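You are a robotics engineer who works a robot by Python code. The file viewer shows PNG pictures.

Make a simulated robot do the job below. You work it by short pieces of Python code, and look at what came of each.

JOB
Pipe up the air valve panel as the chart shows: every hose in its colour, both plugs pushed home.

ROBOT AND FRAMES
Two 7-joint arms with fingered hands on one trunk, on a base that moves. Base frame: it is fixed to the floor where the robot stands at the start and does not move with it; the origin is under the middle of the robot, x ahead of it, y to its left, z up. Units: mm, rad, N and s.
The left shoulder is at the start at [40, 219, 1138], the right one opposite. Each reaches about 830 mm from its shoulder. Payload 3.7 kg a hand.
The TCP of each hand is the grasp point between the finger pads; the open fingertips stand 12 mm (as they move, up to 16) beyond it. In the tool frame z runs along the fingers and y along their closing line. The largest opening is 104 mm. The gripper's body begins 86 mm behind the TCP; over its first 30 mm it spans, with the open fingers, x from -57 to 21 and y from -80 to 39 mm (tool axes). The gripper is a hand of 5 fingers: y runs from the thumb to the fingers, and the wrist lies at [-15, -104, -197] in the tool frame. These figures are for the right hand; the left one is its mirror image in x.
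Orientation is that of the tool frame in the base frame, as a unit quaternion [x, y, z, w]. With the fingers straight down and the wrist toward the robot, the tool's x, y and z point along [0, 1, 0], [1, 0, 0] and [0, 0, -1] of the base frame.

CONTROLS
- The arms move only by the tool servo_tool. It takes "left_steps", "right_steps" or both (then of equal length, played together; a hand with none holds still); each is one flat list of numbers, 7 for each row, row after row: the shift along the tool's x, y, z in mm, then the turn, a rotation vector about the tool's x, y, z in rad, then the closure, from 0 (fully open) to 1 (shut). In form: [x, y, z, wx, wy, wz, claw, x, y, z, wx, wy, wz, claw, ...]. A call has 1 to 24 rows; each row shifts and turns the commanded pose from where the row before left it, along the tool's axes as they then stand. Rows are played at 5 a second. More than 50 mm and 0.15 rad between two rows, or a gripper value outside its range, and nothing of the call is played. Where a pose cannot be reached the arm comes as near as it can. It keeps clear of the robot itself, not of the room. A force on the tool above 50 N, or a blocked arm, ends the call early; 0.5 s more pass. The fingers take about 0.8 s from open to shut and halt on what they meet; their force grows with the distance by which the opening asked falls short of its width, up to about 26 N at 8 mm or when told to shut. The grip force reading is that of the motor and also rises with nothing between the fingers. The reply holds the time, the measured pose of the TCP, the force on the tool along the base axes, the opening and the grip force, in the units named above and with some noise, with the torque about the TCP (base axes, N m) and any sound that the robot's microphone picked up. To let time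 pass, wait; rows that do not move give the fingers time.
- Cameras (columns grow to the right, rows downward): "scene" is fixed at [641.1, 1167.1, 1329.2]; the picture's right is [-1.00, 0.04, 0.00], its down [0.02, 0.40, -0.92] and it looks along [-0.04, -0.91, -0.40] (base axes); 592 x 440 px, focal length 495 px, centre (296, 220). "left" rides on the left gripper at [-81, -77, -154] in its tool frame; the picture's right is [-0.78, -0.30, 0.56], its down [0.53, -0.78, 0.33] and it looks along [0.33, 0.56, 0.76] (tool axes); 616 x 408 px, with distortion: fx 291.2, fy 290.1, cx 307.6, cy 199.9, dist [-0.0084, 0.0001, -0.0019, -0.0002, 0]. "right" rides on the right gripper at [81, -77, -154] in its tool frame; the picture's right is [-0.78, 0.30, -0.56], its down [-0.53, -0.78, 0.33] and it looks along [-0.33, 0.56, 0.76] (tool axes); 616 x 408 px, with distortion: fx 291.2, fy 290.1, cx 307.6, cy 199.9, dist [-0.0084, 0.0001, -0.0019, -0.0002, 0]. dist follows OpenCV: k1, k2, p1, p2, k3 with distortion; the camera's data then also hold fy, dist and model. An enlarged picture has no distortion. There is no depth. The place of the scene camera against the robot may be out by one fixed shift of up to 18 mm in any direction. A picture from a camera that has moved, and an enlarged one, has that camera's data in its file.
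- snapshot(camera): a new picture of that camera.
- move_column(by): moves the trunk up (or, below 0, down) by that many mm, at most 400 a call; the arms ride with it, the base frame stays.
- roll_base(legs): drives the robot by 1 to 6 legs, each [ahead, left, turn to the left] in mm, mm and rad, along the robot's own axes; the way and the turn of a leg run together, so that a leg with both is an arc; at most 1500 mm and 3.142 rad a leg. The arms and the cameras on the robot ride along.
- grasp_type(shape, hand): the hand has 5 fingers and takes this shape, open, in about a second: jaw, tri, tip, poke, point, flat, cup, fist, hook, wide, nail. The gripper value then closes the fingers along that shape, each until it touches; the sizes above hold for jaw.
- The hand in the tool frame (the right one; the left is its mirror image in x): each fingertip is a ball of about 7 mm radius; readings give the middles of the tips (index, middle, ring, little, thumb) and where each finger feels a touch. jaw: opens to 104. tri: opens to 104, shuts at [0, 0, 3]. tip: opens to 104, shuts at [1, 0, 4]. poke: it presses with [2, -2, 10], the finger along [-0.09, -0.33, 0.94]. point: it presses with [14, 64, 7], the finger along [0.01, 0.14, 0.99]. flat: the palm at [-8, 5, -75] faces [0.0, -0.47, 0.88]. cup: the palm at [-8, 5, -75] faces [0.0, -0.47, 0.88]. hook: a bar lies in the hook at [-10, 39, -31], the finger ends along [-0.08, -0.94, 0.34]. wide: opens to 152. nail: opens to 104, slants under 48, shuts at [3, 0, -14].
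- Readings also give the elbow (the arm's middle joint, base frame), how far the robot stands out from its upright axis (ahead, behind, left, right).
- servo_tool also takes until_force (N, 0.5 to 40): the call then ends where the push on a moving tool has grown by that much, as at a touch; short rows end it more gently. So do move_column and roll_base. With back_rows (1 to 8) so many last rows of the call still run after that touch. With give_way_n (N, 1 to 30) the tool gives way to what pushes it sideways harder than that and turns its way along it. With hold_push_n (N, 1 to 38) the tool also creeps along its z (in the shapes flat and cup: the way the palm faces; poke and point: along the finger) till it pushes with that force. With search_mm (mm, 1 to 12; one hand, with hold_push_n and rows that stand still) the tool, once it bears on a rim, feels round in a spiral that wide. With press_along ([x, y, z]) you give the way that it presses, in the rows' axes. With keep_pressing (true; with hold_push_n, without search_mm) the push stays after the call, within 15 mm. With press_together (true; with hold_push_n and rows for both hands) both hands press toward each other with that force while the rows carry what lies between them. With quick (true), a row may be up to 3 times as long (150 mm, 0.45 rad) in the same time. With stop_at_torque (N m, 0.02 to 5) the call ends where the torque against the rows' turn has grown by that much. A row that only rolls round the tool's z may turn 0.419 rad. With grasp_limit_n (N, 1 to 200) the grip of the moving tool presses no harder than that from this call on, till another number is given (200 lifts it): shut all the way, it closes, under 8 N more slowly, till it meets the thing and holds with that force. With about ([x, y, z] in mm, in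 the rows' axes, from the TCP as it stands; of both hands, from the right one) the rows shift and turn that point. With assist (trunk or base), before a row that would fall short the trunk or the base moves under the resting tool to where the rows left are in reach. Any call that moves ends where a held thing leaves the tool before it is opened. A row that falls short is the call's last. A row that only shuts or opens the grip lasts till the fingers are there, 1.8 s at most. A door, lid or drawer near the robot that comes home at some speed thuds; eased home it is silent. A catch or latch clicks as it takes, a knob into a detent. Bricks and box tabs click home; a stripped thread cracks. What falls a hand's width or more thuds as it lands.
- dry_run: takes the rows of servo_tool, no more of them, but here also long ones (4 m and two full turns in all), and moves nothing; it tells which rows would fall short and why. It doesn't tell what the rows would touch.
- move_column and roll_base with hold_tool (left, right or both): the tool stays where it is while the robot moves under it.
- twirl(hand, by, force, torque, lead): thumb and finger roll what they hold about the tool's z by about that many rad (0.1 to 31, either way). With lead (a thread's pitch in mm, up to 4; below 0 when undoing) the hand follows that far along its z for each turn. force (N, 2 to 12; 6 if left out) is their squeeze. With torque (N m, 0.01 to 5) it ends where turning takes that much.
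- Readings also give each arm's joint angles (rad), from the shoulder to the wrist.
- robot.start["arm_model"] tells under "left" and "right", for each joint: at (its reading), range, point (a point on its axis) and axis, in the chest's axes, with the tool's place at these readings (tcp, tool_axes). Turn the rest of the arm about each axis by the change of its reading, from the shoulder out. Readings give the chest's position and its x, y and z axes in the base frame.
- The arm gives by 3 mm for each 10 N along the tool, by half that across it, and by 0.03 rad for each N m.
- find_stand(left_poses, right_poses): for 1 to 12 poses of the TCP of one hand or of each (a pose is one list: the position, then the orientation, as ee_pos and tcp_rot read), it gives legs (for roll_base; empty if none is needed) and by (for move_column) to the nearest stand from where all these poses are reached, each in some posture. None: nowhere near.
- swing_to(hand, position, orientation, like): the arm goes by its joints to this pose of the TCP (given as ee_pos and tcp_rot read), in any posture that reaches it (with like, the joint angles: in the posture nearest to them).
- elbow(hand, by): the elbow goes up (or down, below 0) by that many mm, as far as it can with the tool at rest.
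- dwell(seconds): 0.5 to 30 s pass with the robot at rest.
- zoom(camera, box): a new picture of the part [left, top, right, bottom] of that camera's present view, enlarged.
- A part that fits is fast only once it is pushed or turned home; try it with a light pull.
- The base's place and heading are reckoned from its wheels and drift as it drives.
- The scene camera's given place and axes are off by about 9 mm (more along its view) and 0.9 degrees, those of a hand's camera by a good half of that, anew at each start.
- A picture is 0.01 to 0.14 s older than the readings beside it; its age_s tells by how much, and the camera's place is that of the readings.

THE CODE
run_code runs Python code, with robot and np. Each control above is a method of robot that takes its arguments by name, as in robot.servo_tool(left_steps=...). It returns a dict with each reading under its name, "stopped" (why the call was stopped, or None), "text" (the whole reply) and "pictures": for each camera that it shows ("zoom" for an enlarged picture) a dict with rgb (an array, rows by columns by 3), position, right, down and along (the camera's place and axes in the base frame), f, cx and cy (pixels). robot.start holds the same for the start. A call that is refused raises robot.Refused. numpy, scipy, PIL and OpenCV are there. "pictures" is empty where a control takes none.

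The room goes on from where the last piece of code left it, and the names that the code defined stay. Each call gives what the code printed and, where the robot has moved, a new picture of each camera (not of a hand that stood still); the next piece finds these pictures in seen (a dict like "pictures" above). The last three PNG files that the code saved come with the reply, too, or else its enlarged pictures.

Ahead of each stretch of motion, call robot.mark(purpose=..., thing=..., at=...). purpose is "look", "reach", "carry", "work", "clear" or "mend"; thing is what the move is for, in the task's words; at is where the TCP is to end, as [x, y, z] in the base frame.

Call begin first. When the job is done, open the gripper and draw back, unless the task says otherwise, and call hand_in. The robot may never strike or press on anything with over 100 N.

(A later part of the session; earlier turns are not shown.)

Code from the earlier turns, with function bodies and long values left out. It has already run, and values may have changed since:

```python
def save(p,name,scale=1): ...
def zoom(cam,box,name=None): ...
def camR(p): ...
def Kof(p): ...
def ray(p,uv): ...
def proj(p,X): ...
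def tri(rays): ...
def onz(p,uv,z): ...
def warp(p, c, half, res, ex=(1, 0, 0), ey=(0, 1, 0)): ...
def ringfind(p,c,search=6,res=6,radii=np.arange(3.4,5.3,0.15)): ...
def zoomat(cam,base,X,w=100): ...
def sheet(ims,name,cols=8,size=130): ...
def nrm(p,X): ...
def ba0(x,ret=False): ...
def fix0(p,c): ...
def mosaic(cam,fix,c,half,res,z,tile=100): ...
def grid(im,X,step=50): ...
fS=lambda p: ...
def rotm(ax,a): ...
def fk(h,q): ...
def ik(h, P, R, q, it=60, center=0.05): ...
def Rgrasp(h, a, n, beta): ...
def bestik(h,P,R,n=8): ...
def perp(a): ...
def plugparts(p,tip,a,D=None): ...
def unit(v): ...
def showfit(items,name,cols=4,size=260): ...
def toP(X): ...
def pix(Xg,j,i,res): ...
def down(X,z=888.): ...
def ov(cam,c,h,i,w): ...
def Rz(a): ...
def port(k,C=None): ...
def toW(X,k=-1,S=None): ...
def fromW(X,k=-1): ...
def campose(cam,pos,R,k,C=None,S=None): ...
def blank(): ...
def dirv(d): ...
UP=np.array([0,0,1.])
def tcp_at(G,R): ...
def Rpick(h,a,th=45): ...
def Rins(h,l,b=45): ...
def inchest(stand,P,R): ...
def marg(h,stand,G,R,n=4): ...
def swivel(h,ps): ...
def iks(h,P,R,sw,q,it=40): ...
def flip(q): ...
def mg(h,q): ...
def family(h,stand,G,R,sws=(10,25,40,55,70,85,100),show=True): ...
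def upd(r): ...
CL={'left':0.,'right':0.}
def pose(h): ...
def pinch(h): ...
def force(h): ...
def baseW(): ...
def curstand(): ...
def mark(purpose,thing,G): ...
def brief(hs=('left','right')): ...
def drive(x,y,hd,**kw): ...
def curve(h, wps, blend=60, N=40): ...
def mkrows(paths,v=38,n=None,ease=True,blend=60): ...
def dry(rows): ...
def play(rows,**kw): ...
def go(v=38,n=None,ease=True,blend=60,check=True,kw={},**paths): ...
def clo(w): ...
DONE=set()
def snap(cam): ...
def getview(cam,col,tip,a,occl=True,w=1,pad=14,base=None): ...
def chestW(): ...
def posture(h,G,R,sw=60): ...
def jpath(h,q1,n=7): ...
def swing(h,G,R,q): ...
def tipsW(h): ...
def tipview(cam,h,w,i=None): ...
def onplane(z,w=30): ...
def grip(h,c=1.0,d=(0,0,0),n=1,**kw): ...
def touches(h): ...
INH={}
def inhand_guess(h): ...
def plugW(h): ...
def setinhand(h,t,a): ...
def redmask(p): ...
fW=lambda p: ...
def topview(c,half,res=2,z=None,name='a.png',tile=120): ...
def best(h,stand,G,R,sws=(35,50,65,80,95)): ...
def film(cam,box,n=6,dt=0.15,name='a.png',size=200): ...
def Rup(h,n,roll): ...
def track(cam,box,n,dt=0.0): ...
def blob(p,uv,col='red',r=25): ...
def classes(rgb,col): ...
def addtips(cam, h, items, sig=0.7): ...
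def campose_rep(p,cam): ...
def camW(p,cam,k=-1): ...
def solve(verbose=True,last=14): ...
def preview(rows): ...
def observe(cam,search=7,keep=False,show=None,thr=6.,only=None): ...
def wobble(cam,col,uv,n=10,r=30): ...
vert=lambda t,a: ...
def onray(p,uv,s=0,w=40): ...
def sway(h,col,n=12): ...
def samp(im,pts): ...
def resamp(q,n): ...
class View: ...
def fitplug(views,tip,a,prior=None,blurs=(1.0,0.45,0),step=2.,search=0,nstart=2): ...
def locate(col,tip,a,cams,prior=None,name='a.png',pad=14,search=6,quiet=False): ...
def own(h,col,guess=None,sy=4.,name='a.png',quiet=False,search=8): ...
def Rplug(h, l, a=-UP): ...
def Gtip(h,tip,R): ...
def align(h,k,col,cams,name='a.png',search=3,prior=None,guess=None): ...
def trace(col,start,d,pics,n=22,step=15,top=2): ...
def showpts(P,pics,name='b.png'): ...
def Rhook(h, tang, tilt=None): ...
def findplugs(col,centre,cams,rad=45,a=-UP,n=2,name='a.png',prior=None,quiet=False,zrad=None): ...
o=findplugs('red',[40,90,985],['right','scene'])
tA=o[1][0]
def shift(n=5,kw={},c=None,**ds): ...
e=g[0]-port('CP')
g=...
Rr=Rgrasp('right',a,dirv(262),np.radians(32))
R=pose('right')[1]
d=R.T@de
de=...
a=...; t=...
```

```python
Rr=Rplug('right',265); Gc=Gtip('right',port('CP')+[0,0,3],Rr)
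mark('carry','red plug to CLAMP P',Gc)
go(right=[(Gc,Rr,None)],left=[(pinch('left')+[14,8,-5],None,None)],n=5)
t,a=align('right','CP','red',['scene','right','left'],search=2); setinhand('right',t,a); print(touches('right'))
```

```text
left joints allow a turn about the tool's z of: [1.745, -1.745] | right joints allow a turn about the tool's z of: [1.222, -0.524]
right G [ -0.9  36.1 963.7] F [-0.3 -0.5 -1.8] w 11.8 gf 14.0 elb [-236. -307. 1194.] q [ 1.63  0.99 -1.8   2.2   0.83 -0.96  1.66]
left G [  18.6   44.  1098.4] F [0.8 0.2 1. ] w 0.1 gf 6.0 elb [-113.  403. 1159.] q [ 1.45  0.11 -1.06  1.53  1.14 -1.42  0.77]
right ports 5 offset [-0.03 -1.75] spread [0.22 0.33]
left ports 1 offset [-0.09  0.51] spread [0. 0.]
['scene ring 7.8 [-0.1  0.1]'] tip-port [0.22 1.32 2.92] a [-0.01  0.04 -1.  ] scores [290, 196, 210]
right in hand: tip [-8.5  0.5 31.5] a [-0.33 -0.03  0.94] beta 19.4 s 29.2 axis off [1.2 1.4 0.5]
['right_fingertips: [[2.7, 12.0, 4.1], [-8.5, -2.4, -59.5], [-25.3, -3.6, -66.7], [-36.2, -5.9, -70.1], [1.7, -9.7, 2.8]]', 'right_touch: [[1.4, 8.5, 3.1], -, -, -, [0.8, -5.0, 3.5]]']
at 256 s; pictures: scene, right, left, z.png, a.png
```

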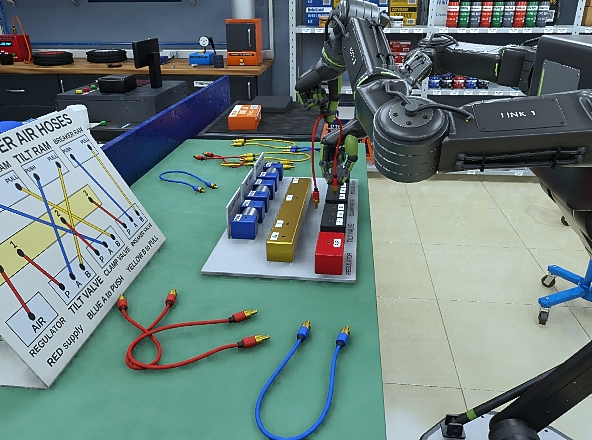

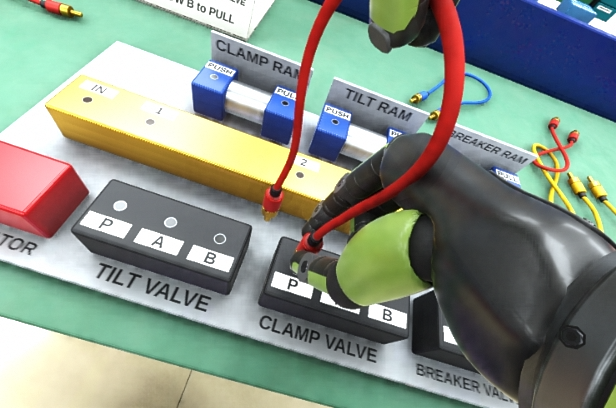

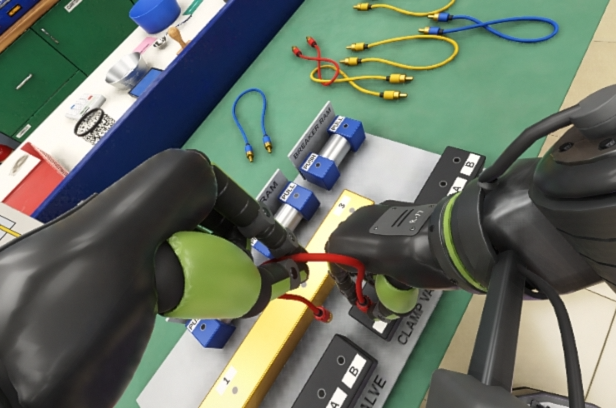

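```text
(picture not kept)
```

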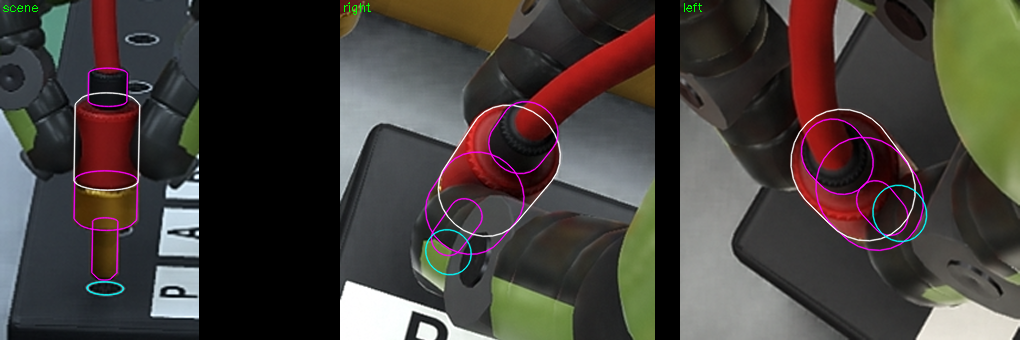

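```python
mark('work','red plug into CLAMP P',pinch('right')-UP*16)
shift(1,right=[-0.2,-1.1,-0.5])
z0=pinch('right')[2]
r=shift(8,right=[0,0,-14],kw=dict(until_force=6)); brief(['right']); print('went',z0-pinch('right')[2],touches('right'))
t,a=align('right','CP','red',['scene','right'],search=2)
```

```text
STOPPED: stopped in row 8 (right hand): the force on the tool changed by as much as was asked; the commanded pose now lies on the row's line, as far along as the tool got
right joints allow a turn about the tool's z of: [1.222, -0.524] | stopped in row 8 (right hand): the force on the tool changed by as much as was asked; the commanded pose now lies on the row's line, as far along as the tool got
right G [ -1.5  34.1 953.2] F [ 0.6 -0.1  1.5] w 12.0 gf 13.2 elb [-237. -309. 1189.] q [ 1.6   1.   -1.8   2.2   0.8  -0.95  1.67]
went 8.797979242231577 ['right_fingertips: [[2.7, 12.0, 4.1], [-8.5, -2.4, -59.5], [-25.3, -3.6, -66.7], [-36.2, -5.9, -70.1], [3.0, -10.2, 1.6]]', 'right_touch: [[2.3, 8.0, 3.2], -, -, -, [2.0, -5.5, 2.2]]']
right ports 5 offset [-0.54 -2.22] spread [0.16 0.34]
[] tip-port [-0.26  0.53 -6.91] a [-0.03  0.04 -1.  ] scores [218, 191]
at 259 s; pictures: scene, right, z.png, a.png
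```

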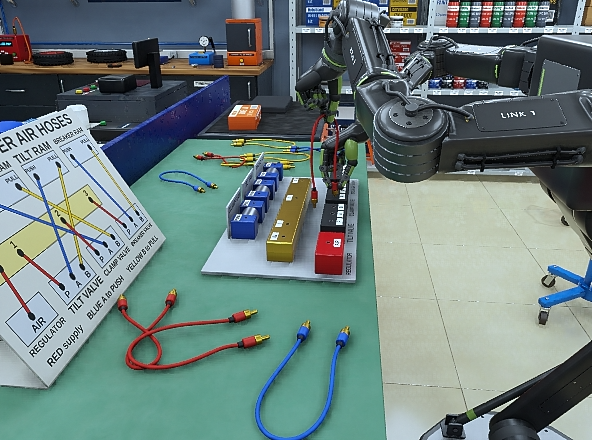

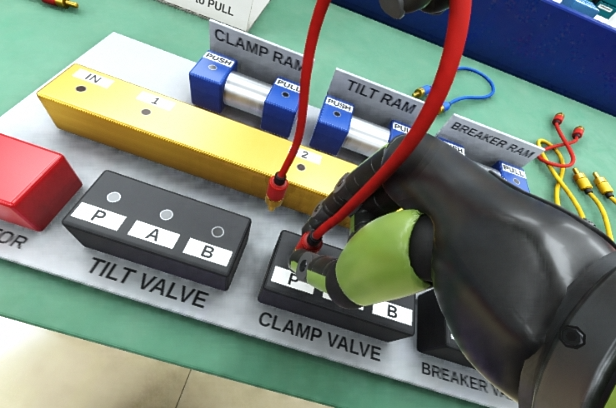

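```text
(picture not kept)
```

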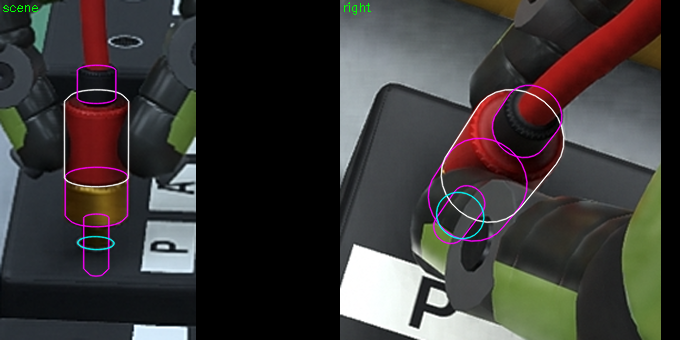

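```python
z0=pinch('right')[2]
r=shift(10,right=[0,0,-13],kw=dict(until_force=20)); brief(['right']); print('went',z0-pinch('right')[2],touches('right'))
t,a=align('right','CP','red',['scene','right'],search=2,guess=(port('CP')-UP*12,-UP))
zoom('scene',[290,160,390,234],'b.png')
```

```text
right joints allow a turn about the tool's z of: [1.222, -0.698] | heard: snap
right G [ -0.9  34.1 947.3] F [0.4 0.6 9.3] w 11.5 gf 14.2 elb [-234. -306. 1184.] q [ 1.58  1.   -1.8   2.19  0.76 -0.94  1.68]
went 5.8928904582763835 ['right_fingertips: [[0.8, 12.4, 3.3], [-8.5, -2.4, -59.5], [-25.3, -3.6, -66.7], [-36.2, -5.9, -70.1], [3.1, -11.1, 3.4]]', 'right_touch: [[0.0, 8.1, 2.8], -, -, -, [2.0, -5.8, 2.6]]']
right ports 5 offset [-0.04 -2.27] spread [0.16 0.12]
[] tip-port [ -0.44   0.11 -12.6 ] a [-0.03  0.02 -1.  ] scores [189, 185]
at 261 s; pictures: scene, right, z.png, a.png, b.png
```

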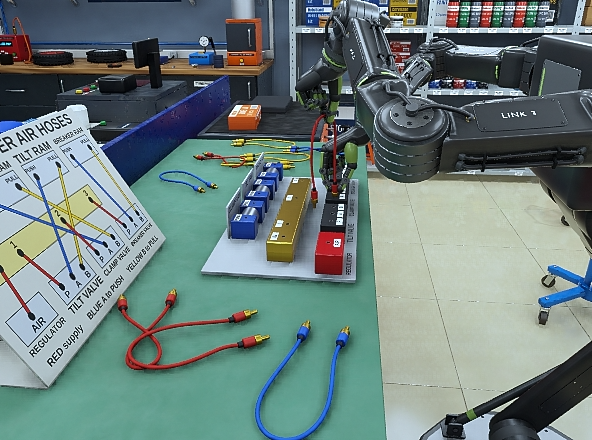

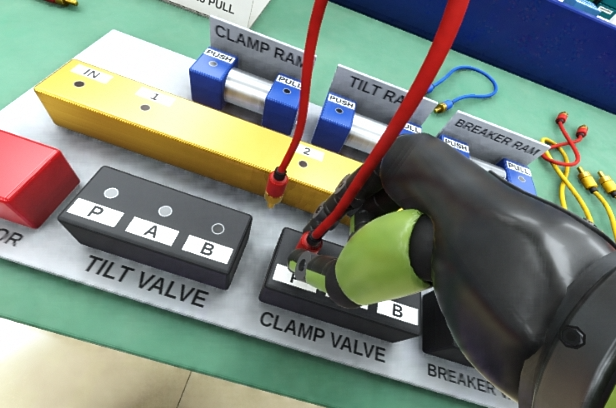

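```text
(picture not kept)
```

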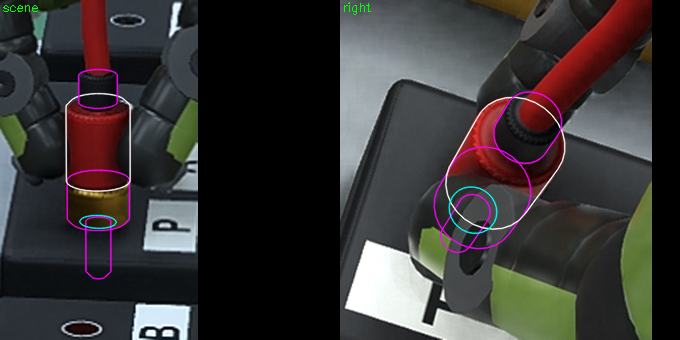

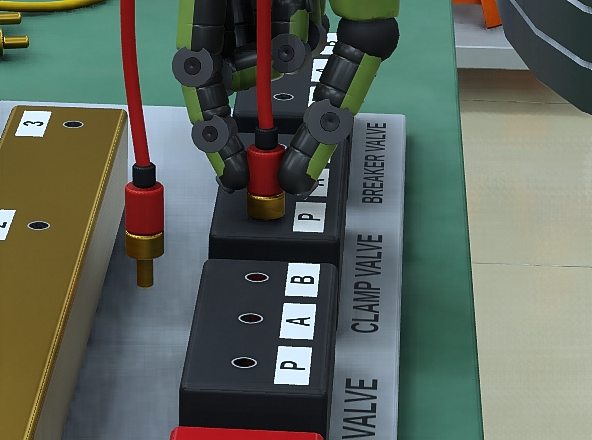

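```python
z0=pinch('right')[2]
r=shift(5,right=[0,0,9.5],kw=dict(until_force=14)); brief(['right']); print('went',pinch('right')[2]-z0,touches('right'))
upd(robot.dwell(seconds=0.5)); brief(['right'])
zoom('scene',[290,160,390,234],'b.png')
```

```text
right joints allow a turn about the tool's z of: [1.222, -0.524]
right G [ -0.9  34.3 948. ] F [ 0.6  1.3 -3. ] w 9.6 gf 14.1 elb [-236. -308. 1184.] q [ 1.58  1.   -1.8   2.2   0.78 -0.95  1.67]
went 0.6908697005079603 ['right_fingertips: [[0.5, 12.4, 4.1], [-8.5, -2.4, -59.5], [-25.3, -3.6, -66.7], [-36.2, -5.9, -70.1], [1.7, -11.6, 3.1]]', 'right_touch: [[1.0, 9.0, 4.1], -, -, -, [1.2, -5.8, 2.6]]']
right G [ -0.9  34.6 948.3] F [ 0.5  2.3 -3.3] w 9.4 gf 14.8 elb [-237. -307. 1181.] q [ 1.58  1.   -1.8   2.2   0.78 -0.95  1.67]
at 263 s; pictures: scene, b.png
```

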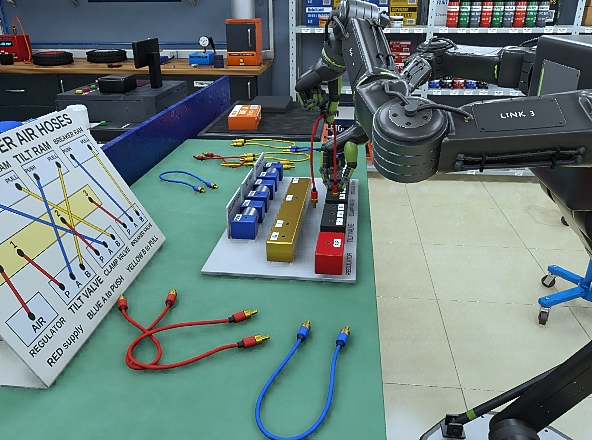

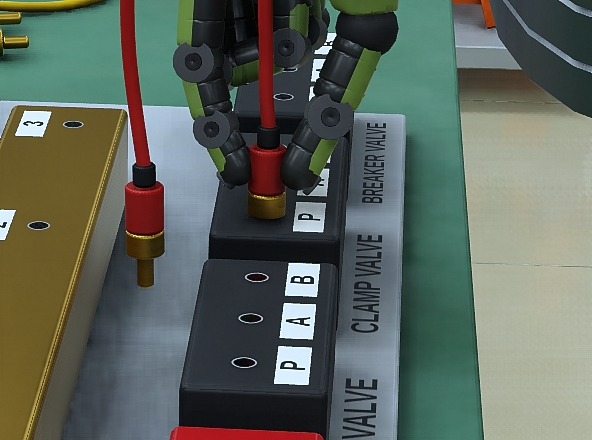

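```python
DONE.add('CP'); INH.pop('right',None)
def Rhold(h,tang,pitch):
    R=Rhook(h,dirv(tang)); return R@rotm([1,0,0],-np.radians(pitch))
print(Rhold('left',5,40))
G=pinch('right'); Rr=Rins('right',275,38)
mark('clear','red plug at CLAMP P',[45,-60,985])
play({'right':np.array([[0,0,-1,0,0,0,clo(24)],[0,0,0,0,0,0,clo(26)]],float)})
GL=pinch('left')
go(right=[(G+[0,-22,14],None,clo(30)),(np.array([40,-60,985.]),Rr,clo(32))],left=[(GL+[-2,0,2],None,None),(np.array([10,8,1108.]),Rhold('left',8,35),None)],n=12)
upd(robot.dwell(seconds=2)); brief(['left'])
o=findplugs('red',[48,15,975],['right','scene'],rad=28,n=1)
```

```text
[[ 1.    0.07  0.06]
 [ 0.09 -0.76 -0.64]
 [ 0.    0.64 -0.77]]
left joints allow a turn about the tool's z of: [2.443, -3.316] | right joints allow a turn about the tool's z of: [3.142, 0.0]
right G [ 41.2 -61.  983.3] F [-0.4 -0.3 -1. ] w 30.2 gf 0.1 elb [-305. -347. 1186.] q [ 1.6   1.25 -1.77  1.83  1.82 -0.54  0.54]
left G [  11.     8.8 1107.7] F [-0.2  1.4 -8.9] w 0.1 gf 6.0 elb [-135.  437. 1076.] q [ 1.17  0.2  -0.91  1.58  1.5  -0.9  -0.36]
left G [  10.7    8.5 1107.9] F [ 0.7  0.8 -7.5] w 0.1 gf 6.1 elb [-135.  437. 1076.] q [ 1.17  0.2  -0.92  1.58  1.5  -0.9  -0.36]
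G [ 52.9  38.  964.6] tip [ 53.8  39.6 933.7] a [ 0.03  0.05 -1.  ] scores [240, 443] coarse 4.76
at 269 s; pictures: scene, right, left, a.png
```

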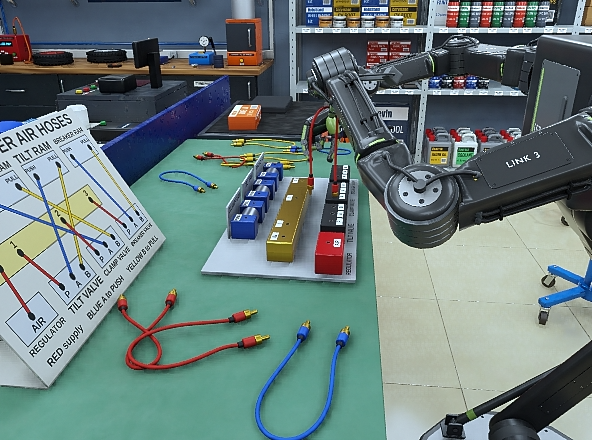

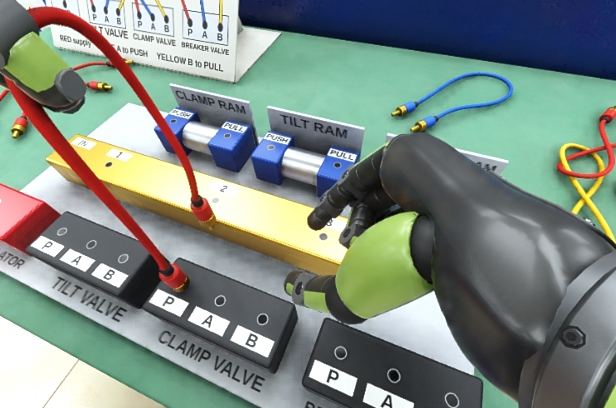

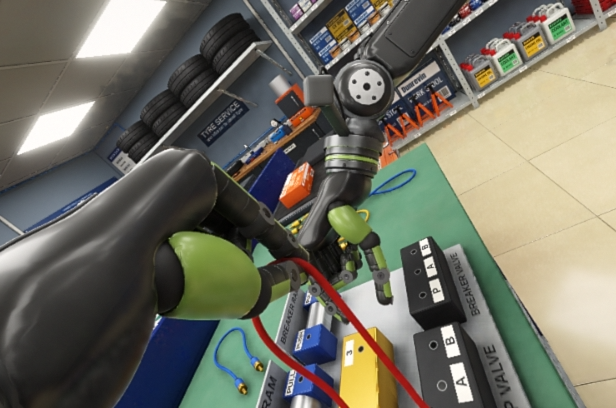

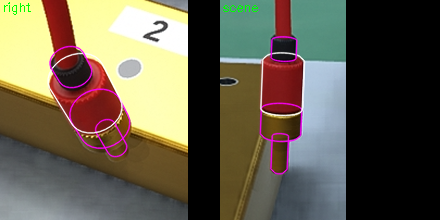

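```python
t,a,_=o[0]; t=t+[-2,0,-2]; Rr=Rgrasp('right',a,dirv(275),np.radians(36)); GB=t-a*31
mark('reach','red hose, second plug',GB)
go(right=[(GB+[2,-35,8],Rr,clo(30)),(GB,Rr,clo(28))],left=[(pinch('left')+[-2,0,-5],None,None)],n=8)
upd(robot.dwell(seconds=1)); brief(['left'])
t,a=locate('red',t,a,['right','scene'],search=5,name='b.png'); t,a,de,c=own('right','red',(t,a),search=2)
```

```text
left joints allow a turn about the tool's z of: [2.443, -3.316] | right joints allow a turn about the tool's z of: [0.873, 0.0]
right G [ 50.5  39.4 963. ] F [-0.5  0.1 -0.3] w 28.0 gf 0.2 elb [-246. -313. 1180.] q [ 1.55  1.03 -1.81  1.9   1.23 -0.42  1.2 ]
left G [   7.4    8.6 1105.7] F [ 0.7  0.1 -1.1] w 0.1 gf 5.9 elb [-137.  436. 1072.] q [ 1.16  0.2  -0.92  1.59  1.5  -0.89 -0.36]
left G [   7.3    8.6 1105.6] F [-1.1 -0.2 -1.1] w 0.1 gf 6.1 elb [-139.  438. 1073.] q [ 1.16  0.2  -0.92  1.59  1.5  -0.89 -0.36]
tip [ 49.4  40.1 929.5] a [ 0.02  0.03 -1.  ] G [ 48.8  39.1 960.5] az 60 scores [125, 463]
right offset lateral 0.5 y -0.9 along 5.9 a [ 0.05  0.04 -1.  ] score 155
at 272 s; pictures: scene, right, left, b.png, a.png
```

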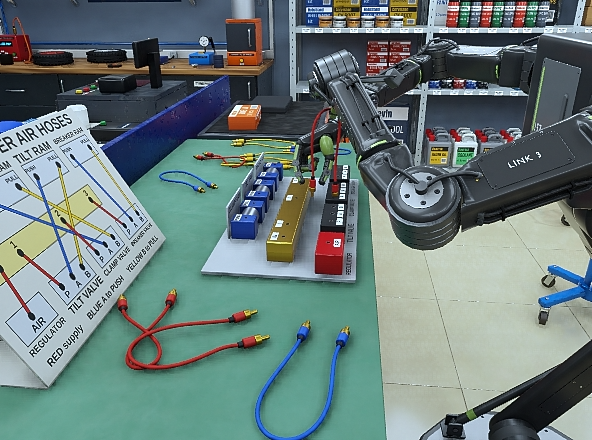

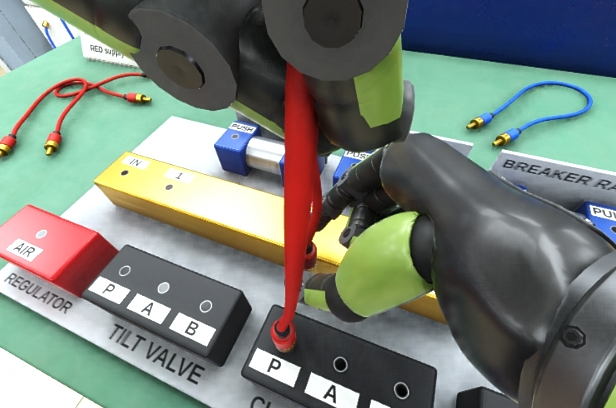

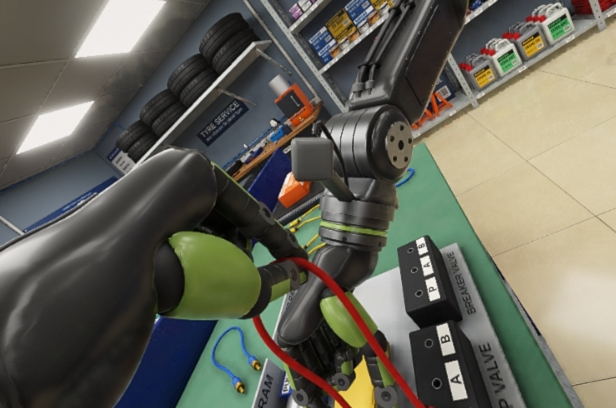

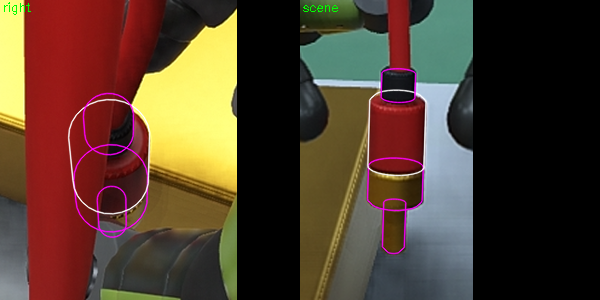

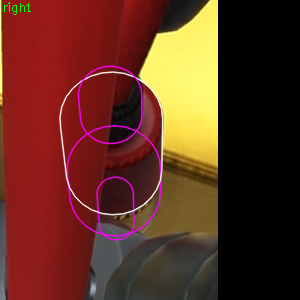

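```python
t,a=locate('red',[49.4,40.1,929.5],a,['scene','right'],search=0,name=None)
d=t-a*31-pinch('right'); d=d-pose('right')[1][:,1]*(d@pose('right')[1][:,1])*0.5
shift(1,right=d); r=play({'right':np.array([[0,0,0,0,0,0,1]]*3,float)},grasp_limit_n=14); brief(['right']); print(touches('right'))
t,a=locate('red',t,a,['scene','right'],search=2,name='b.png'); setinhand('right',t,a)
```

```text
tip [ 49.4  40.2 929.4] a [ 0.02  0.04 -1.  ] G [ 48.8  39.1 960.4] az 62 scores [468, 126]
right joints allow a turn about the tool's z of: [0.873, 0.0]
right G [ 49.4  40.  960.5] F [0.6 0.7 0.2] w 7.8 gf 6.5 elb [-242. -311. 1184.] q [ 1.59  1.02 -1.86  1.9   1.22 -0.4   1.23]
['right_fingertips: [[7.7, 10.2, 3.7], [-7.7, -4.1, -55.8], [-26.2, -6.7, -63.2], [-36.6, -6.5, -69.2], [-3.6, -8.3, 2.4]]', 'right_touch: [[5.1, 7.6, 3.4], -, -, -, [-2.7, -3.8, 0.8]]']
tip [ 58.5  44.4 931.4] a [ 0.19  0.12 -0.97] G [ 52.5  40.5 961.5] az 33 scores [305, 65]
right in hand: tip [-15.6   8.5  28.7] a [-0.53  0.17  0.83] beta 32.4 s 30.6 axis off [ 0.6  3.2 -0.3]
at 275 s; pictures: scene, right, b.png
```

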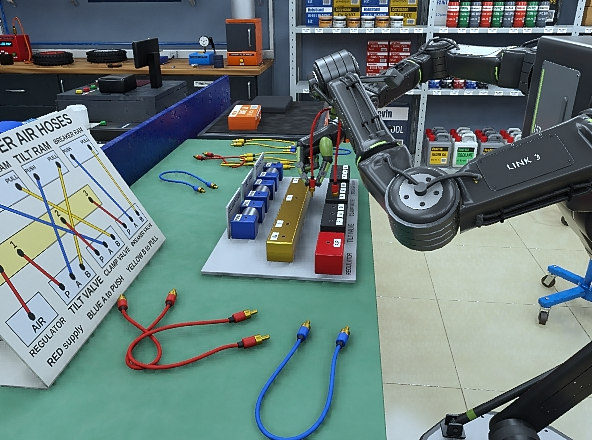

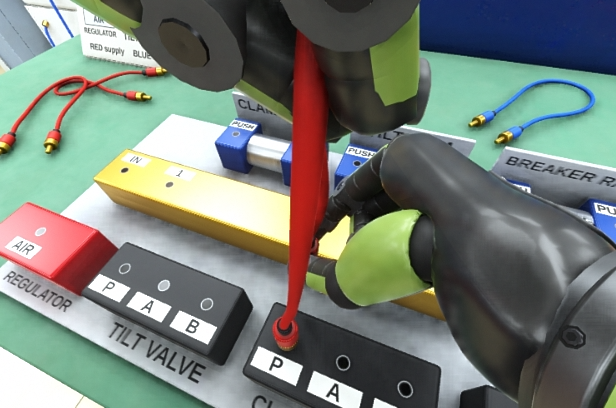

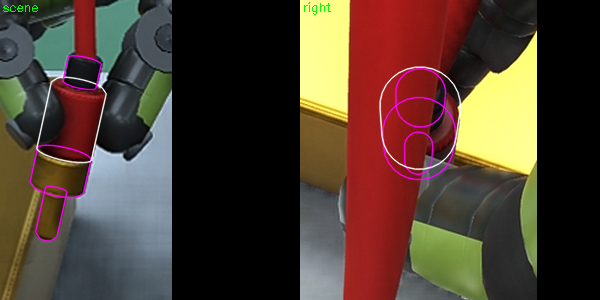

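```python
mark('mend','red hose, second plug',[49,39,960])
play({'right':np.array([[0,0,0,0,0,0,clo(w)] for w in (14,22,28)],float)}); INH.pop('right',None)
Rr=Rgrasp('right',unit([0.02,0.04,-1]),dirv(277),np.radians(45))
go(right=[(np.array([49.5,39,960.5]),Rr,clo(24))],n=4); upd(robot.dwell(seconds=2)); print(touches('right'))
t,a=locate('red',[49.4,40.1,929.5],-UP,['scene','right'],search=4,name='b.png'); t2,a2,de,c=own('right','red',(t,a),search=2)
```

```text
right joints allow a turn about the tool's z of: [0.0, 0.0]
right G [ 49.6  38.4 960.5] F [ 0.2 -0.4 -0.7] w 26.5 gf 0.0 elb [-250. -317. 1170.] q [ 1.54  1.05 -1.85  1.83  1.7  -0.27  0.78]
['right_fingertips: [[-0.5, 19.5, 4.0], [-7.9, -4.3, -48.2], [-23.8, -7.2, -56.6], [-36.2, -7.6, -61.6], [-0.2, -19.5, 3.4]]']
tip [ 48.8  40.9 929.3] a [ 0.01  0.05 -1.  ] G [ 48.4  39.5 960.2] az 74 scores [473, 294]
right offset lateral 1.0 y -1.2 along 0.1 a [ 0.02  0.05 -1.  ] score 299
at 281 s; pictures: scene, right, b.png, a.png
```

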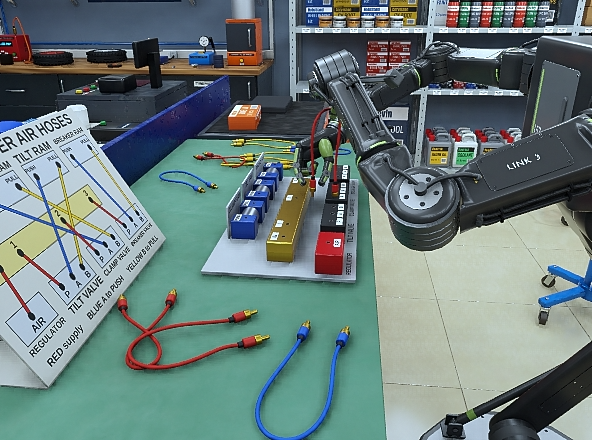

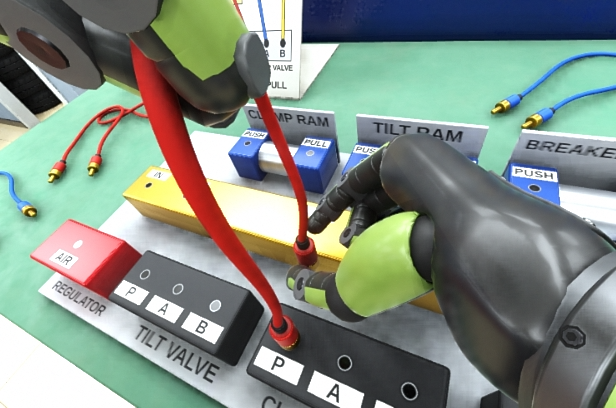

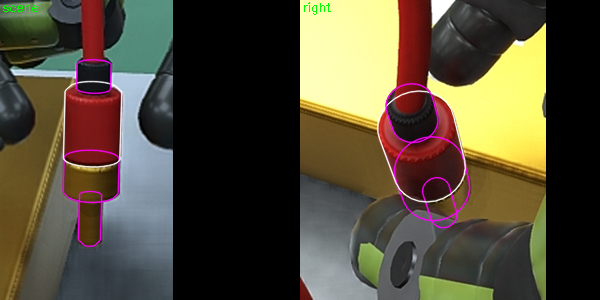

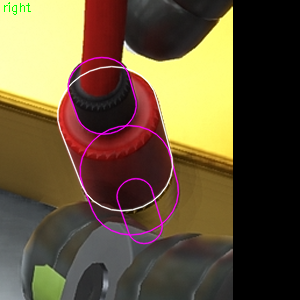

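```python
upd(robot.elbow(hand='right',by=-110)); brief(['right'])
t,a,de,c=own('right','red',(t,a),search=2)
shift(1,right=de,c={'right':clo(20)})
r=play({'right':np.array([[0,0,0,0,0,0,c_] for c_ in (clo(15),clo(10),1,1)],float)},grasp_limit_n=10); brief(['right']); print(touches('right'))
t,a=locate('red',t,a,['scene','right'],search=2,name='b.png'); setinhand('right',t,a)
```

```text
right G [ 49.3  39.3 959.7] F [-0.1 -0.  -0.5] w 26.5 gf 0.1 elb [-275. -306. 1069.] q [ 0.85  0.98 -0.96  1.83  1.43 -0.65  0.78]
right offset lateral 0.3 y -0.4 along -0.1 a [ 0.02  0.04 -1.  ] score 322
right joints allow a turn about the tool's z of: [1.222, -2.269]
right G [ 49.2  39.3 959.7] F [-0.1  0.3 -0.2] w 14.1 gf 10.0 elb [-276. -304. 1071.] q [ 0.85  0.98 -0.96  1.83  1.43 -0.65  0.78]
['right_fingertips: [[0.4, 11.4, 2.8], [-6.9, -3.7, -56.6], [-25.3, -5.8, -64.6], [-35.6, -7.6, -68.9], [-0.1, -12.2, 2.1]]', 'right_touch: [[0.8, 6.5, 2.7], -, -, -, [0.1, -7.0, 1.5]]']
tip [ 50.9  41.5 929.5] a [ 0.04  0.05 -1.  ] G [ 49.6  40.  960.4] az 50 scores [409, 211]
right in hand: tip [-20.9   1.3  25.5] a [-0.7   0.03  0.71] beta 44.7 s 30.4 axis off [0.5 0.5 0.4]
at 285 s; pictures: scene, right, a.png, b.png
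```

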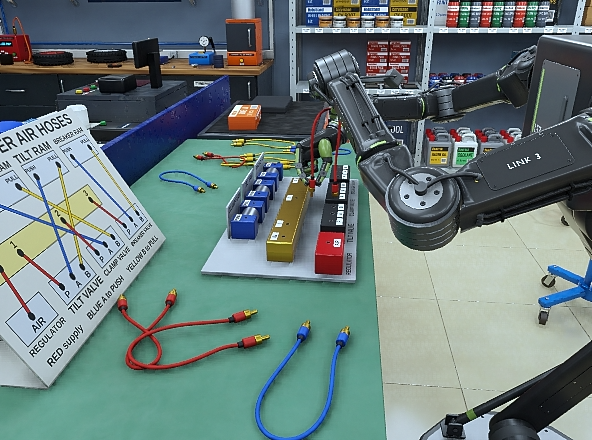

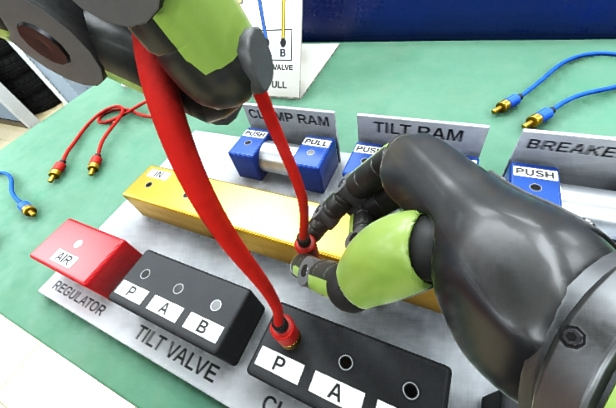

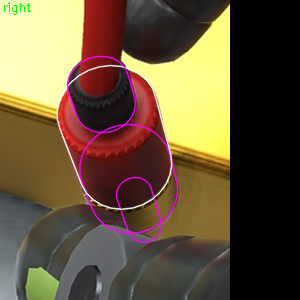

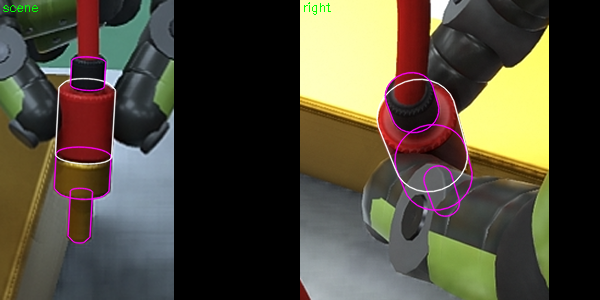

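```python
Rr=Rplug('right',277); Gc=Gtip('right',port('M2')+[0,0,5],Rr); G=pinch('right'); GL=pinch('left')
mark('carry','red plug to manifold port 2',Gc)
go(right=[(G+[0,2,14],None,None),(Gc+[0,0,3],Rr,None),(Gc,Rr,None)],left=[(GL+[22,48,-8],None,None)],n=9,blend=10); print(touches('right'))
t,a=align('right','M2','red',['scene','right'],search=2); setinhand('right',t,a)
```

```text
left joints allow a turn about the tool's z of: [2.443, -3.316] | right joints allow a turn about the tool's z of: [2.618, -1.92]
right G [ 81.4  55.4 966.4] F [ 1.1 -0.3 -0.1] w 14.1 gf 10.0 elb [-242. -285. 1069.] q [ 0.96  0.86 -0.99  1.72  1.36 -0.78  0.84]
left G [  29.5   56.6 1096.9] F [-0.5 -0.2  0.3] w 0.1 gf 6.2 elb [-147.  461. 1063.] q [ 1.12  0.29 -0.85  1.57  1.61 -0.95 -0.49]
['right_fingertips: [[0.4, 11.4, 2.8], [-7.8, -3.3, -57.2], [-25.0, -4.6, -66.6], [-37.0, -5.8, -70.0], [-0.1, -12.2, 2.1]]', 'right_touch: [[0.6, 6.1, 2.8], -, -, -, [-0.3, -6.7, 2.2]]']
right ports 2 offset [-1.09 -2.73] spread [0.06 0.45]
['scene ring 7.0 [-0.2 -0.2]'] tip-port [-0.81  0.58  5.88] a [-0.02 -0.01 -1.  ] scores [281, 200]
right in hand: tip [-18.7   0.8  25.6] a [-0.71  0.01  0.71] beta 45.0 s 28.8 axis off [1.7 0.6 1.7]
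at 287 s; pictures: scene, right, left, z.png, a.png
```

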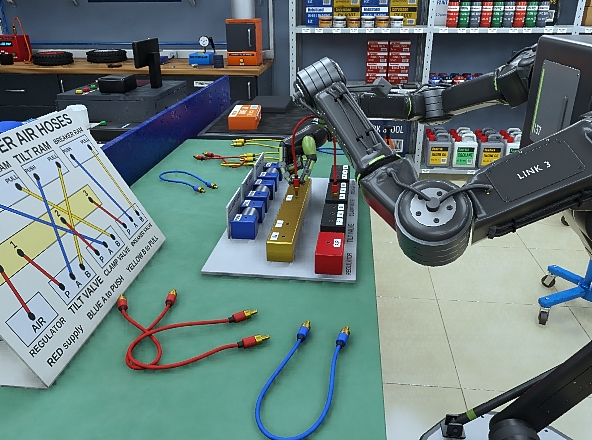

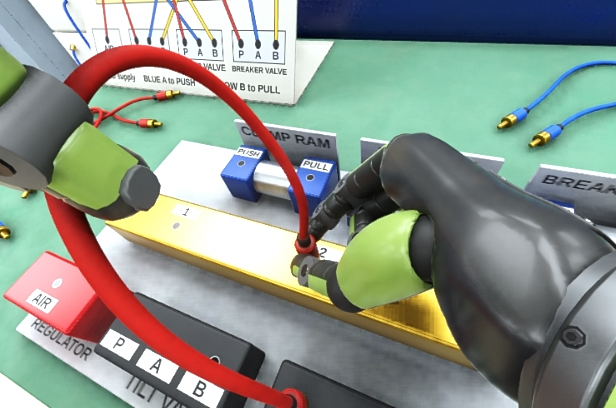

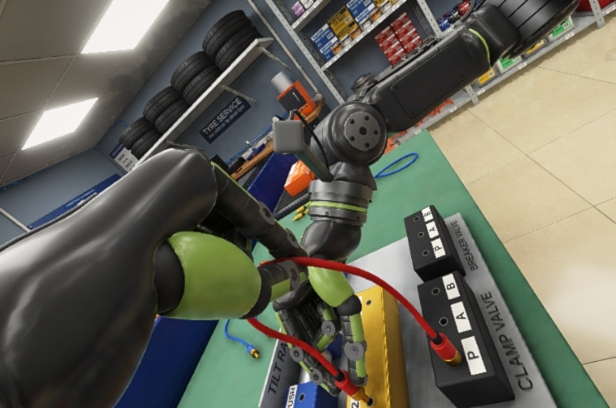

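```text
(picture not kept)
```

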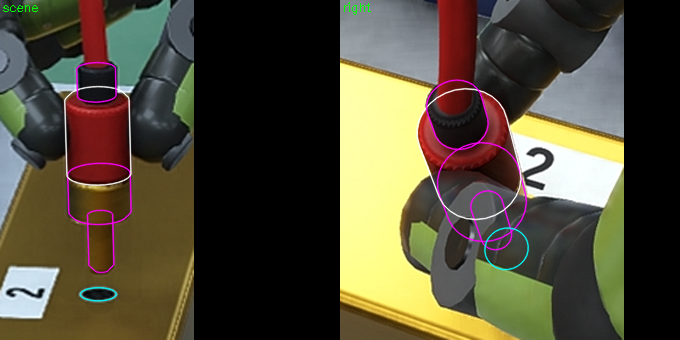

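```python
t,a=align('right','M2','red',['scene','left'],search=0,guess=(t,a),name='b.png')
e=port('M2')-t
mark('work','red plug into manifold port 2',pinch('right')-UP*(12.7-e[2]))
shift(2,right=[e[0],e[1],e[2]+2.5]); z0=pinch('right')[2]
r=shift(6,right=[0,0,-11],kw=dict(until_force=5)); brief(['right']); print('went',z0-pinch('right')[2],touches('right'))
t,a=align('right','M2','red',['scene','left'],search=2)
```

```text
['scene ring 6.9 [-0.2 -0.2]', 'left ring 7.1 [-0.9  0.7]'] tip-port [-0.86  1.18  5.8 ] a [-0.02  0.01 -1.  ] scores [292, 308]
right joints allow a turn about the tool's z of: [2.618, -1.92]
right G [ 83.   53.7 953.9] F [-0.3  0.7  2.8] w 14.5 gf 10.2 elb [-242. -281. 1068.] q [ 0.94  0.85 -0.99  1.7   1.37 -0.75  0.82]
went 9.800000000000068 ['right_fingertips: [[0.4, 11.4, 2.8], [-7.8, -3.3, -57.2], [-25.1, -4.3, -65.1], [-37.0, -5.8, -70.0], [0.9, -11.5, 2.3]]', 'right_touch: [[0.8, 7.1, 3.0], -, -, -, [1.0, -7.5, 2.1]]']
left ports 3 offset [ 0.55 -1.82] spread [0.19 0.23]
[] tip-port [-0.07  0.26 -5.85] a [-0.04 -0.01 -1.  ] scores [269, 290]
at 290 s; pictures: scene, right, b.png, z.png, a.png
```

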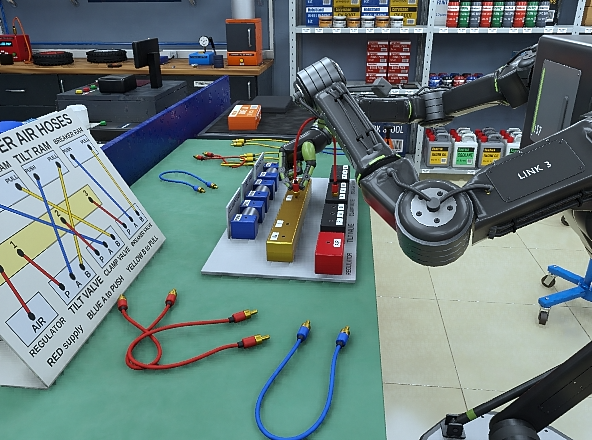

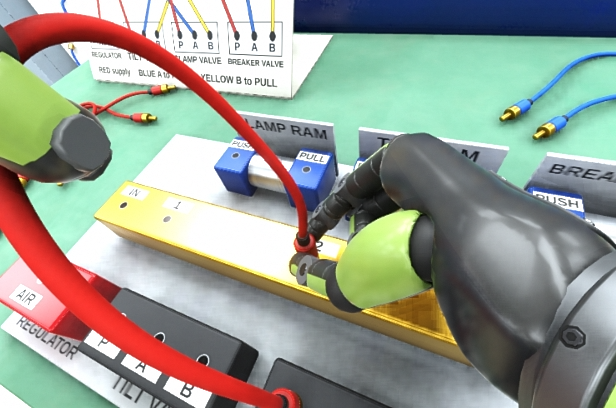

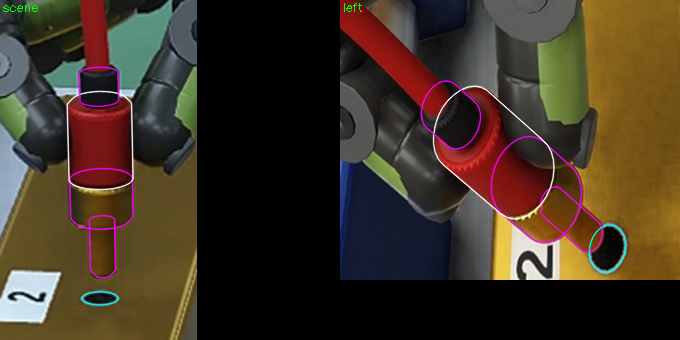

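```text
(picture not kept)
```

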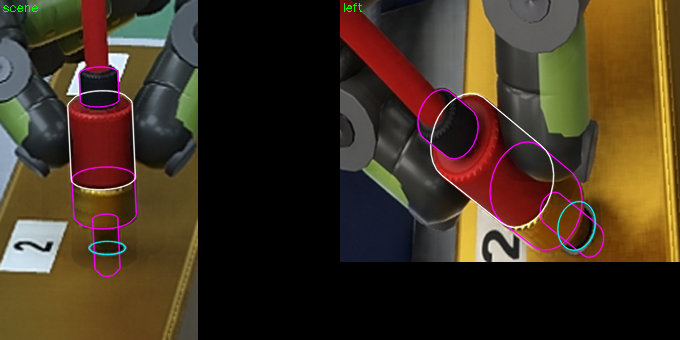

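```python
z0=pinch('right')[2]
r=shift(8,right=[0,0,-13],kw=dict(until_force=18,grasp_limit_n=13)); brief(['right']); print('went',z0-pinch('right')[2],touches('right'))
if 'snap' in r['text']:
    f=force('right')[2]; z0=pinch('right')[2]
    r=shift(4,right=[0,0,(f+3.5)*0.7],kw=dict(until_force=float(f+4.5))); brief(['right']); print('went',pinch('right')[2]-z0)
t,a=align('right','M2','red',['scene','left'],search=2,guess=(port('M2')-UP*12,-UP))
```

```text
right joints allow a turn about the tool's z of: [2.618, -1.92] | heard: snap
right G [ 82.3  54.2 945. ] F [-1.3 -1.8  9.6] w 13.0 gf 13.2 elb [-246. -278. 1059.] q [ 0.92  0.85 -0.99  1.69  1.36 -0.72  0.8 ]
went 8.88423077905827 ['right_fingertips: [[2.0, 11.1, 3.1], [-7.8, -3.3, -57.2], [-25.1, -4.3, -65.1], [-37.0, -5.8, -70.0], [1.2, -12.1, 2.3]]', 'right_touch: [[2.0, 6.9, 2.9], -, -, -, [2.2, -7.2, 2.1]]']
right joints allow a turn about the tool's z of: [2.618, -1.92]
right G [ 81.5  55.9 947.1] F [-0.8 -1.6 -3.8] w 12.5 gf 12.7 elb [-241. -281. 1059.] q [ 0.92  0.85 -0.99  1.7   1.35 -0.74  0.82]
went 2.0809201423679724
left ports 3 offset [ 0.35 -1.02] spread [0.1  0.04]
[] tip-port [  0.13  -0.45 -12.8 ] a [ 0.01 -0.05 -1.  ] scores [238, 244]
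at 293 s; pictures: scene, right, z.png, a.png
```

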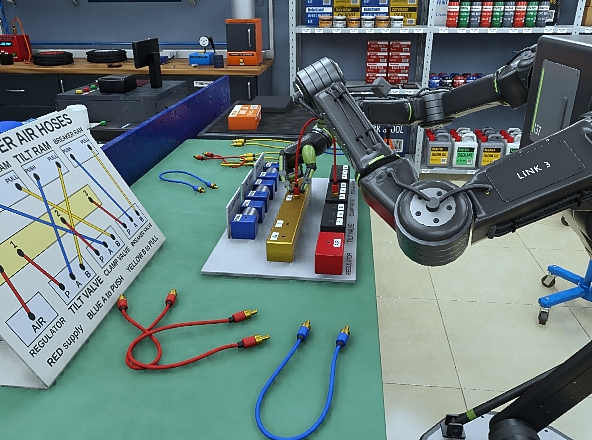

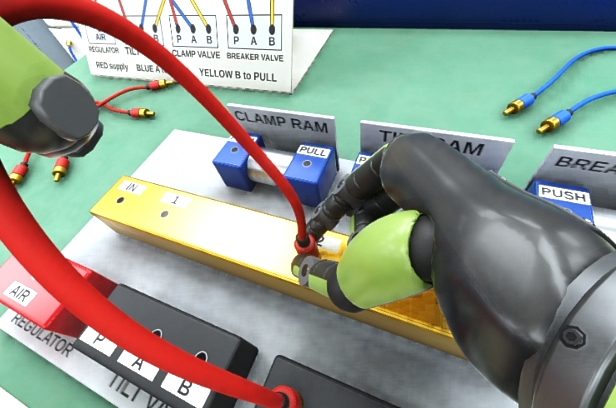

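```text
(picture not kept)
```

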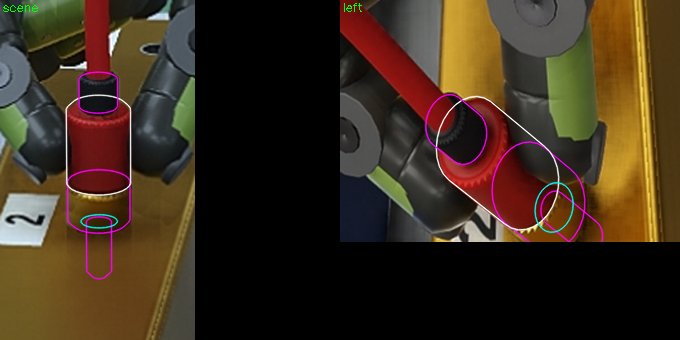

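```python
DONE.add('M2'); INH.pop('right',None)
G=pinch('right'); GL=pinch('left')
mark('clear','red hose',[40,-60,1060])
play({'right':np.array([[0,0,0,0,0,0,clo(20)],[0,0,0,0,0,0,clo(26)]],float),'left':np.array([[0,0,0,0,0,0,clo(20)],[0,0,0,0,0,0,clo(36)]],float)})
go(right=[(G+[2,-22,16],None,clo(30)),(np.array([70,-60,1050.]),None,clo(32))],left=[(GL+[0,70,20],None,clo(40)),(np.array([60,300,1130.]),Rhold('left',60,15),clo(40))],v=30)
XL=topview((150,510),(190,150),2,name='a.png')
```

```text
left joints allow a turn about the tool's z of: [3.142, -2.967] | right joints allow a turn about the tool's z of: [2.443, -1.745]
right G [  68.9  -61.1 1052.2] F [-0.7 -0.1 -0.3] w 31.1 gf 0.0 elb [-281. -328. 1113.] q [ 1.01  1.09 -0.8   1.67  1.74 -0.98  0.57]
left G [  58.9  302.9 1127.1] F [ 0.1  0.7 -0.2] w 39.3 gf 0.0 elb [-202.  601. 1137.] q [ 1.3   0.79 -0.84  1.95  1.14 -1.33  0.49]
at 300 s; pictures: scene, right, left, a.png
```

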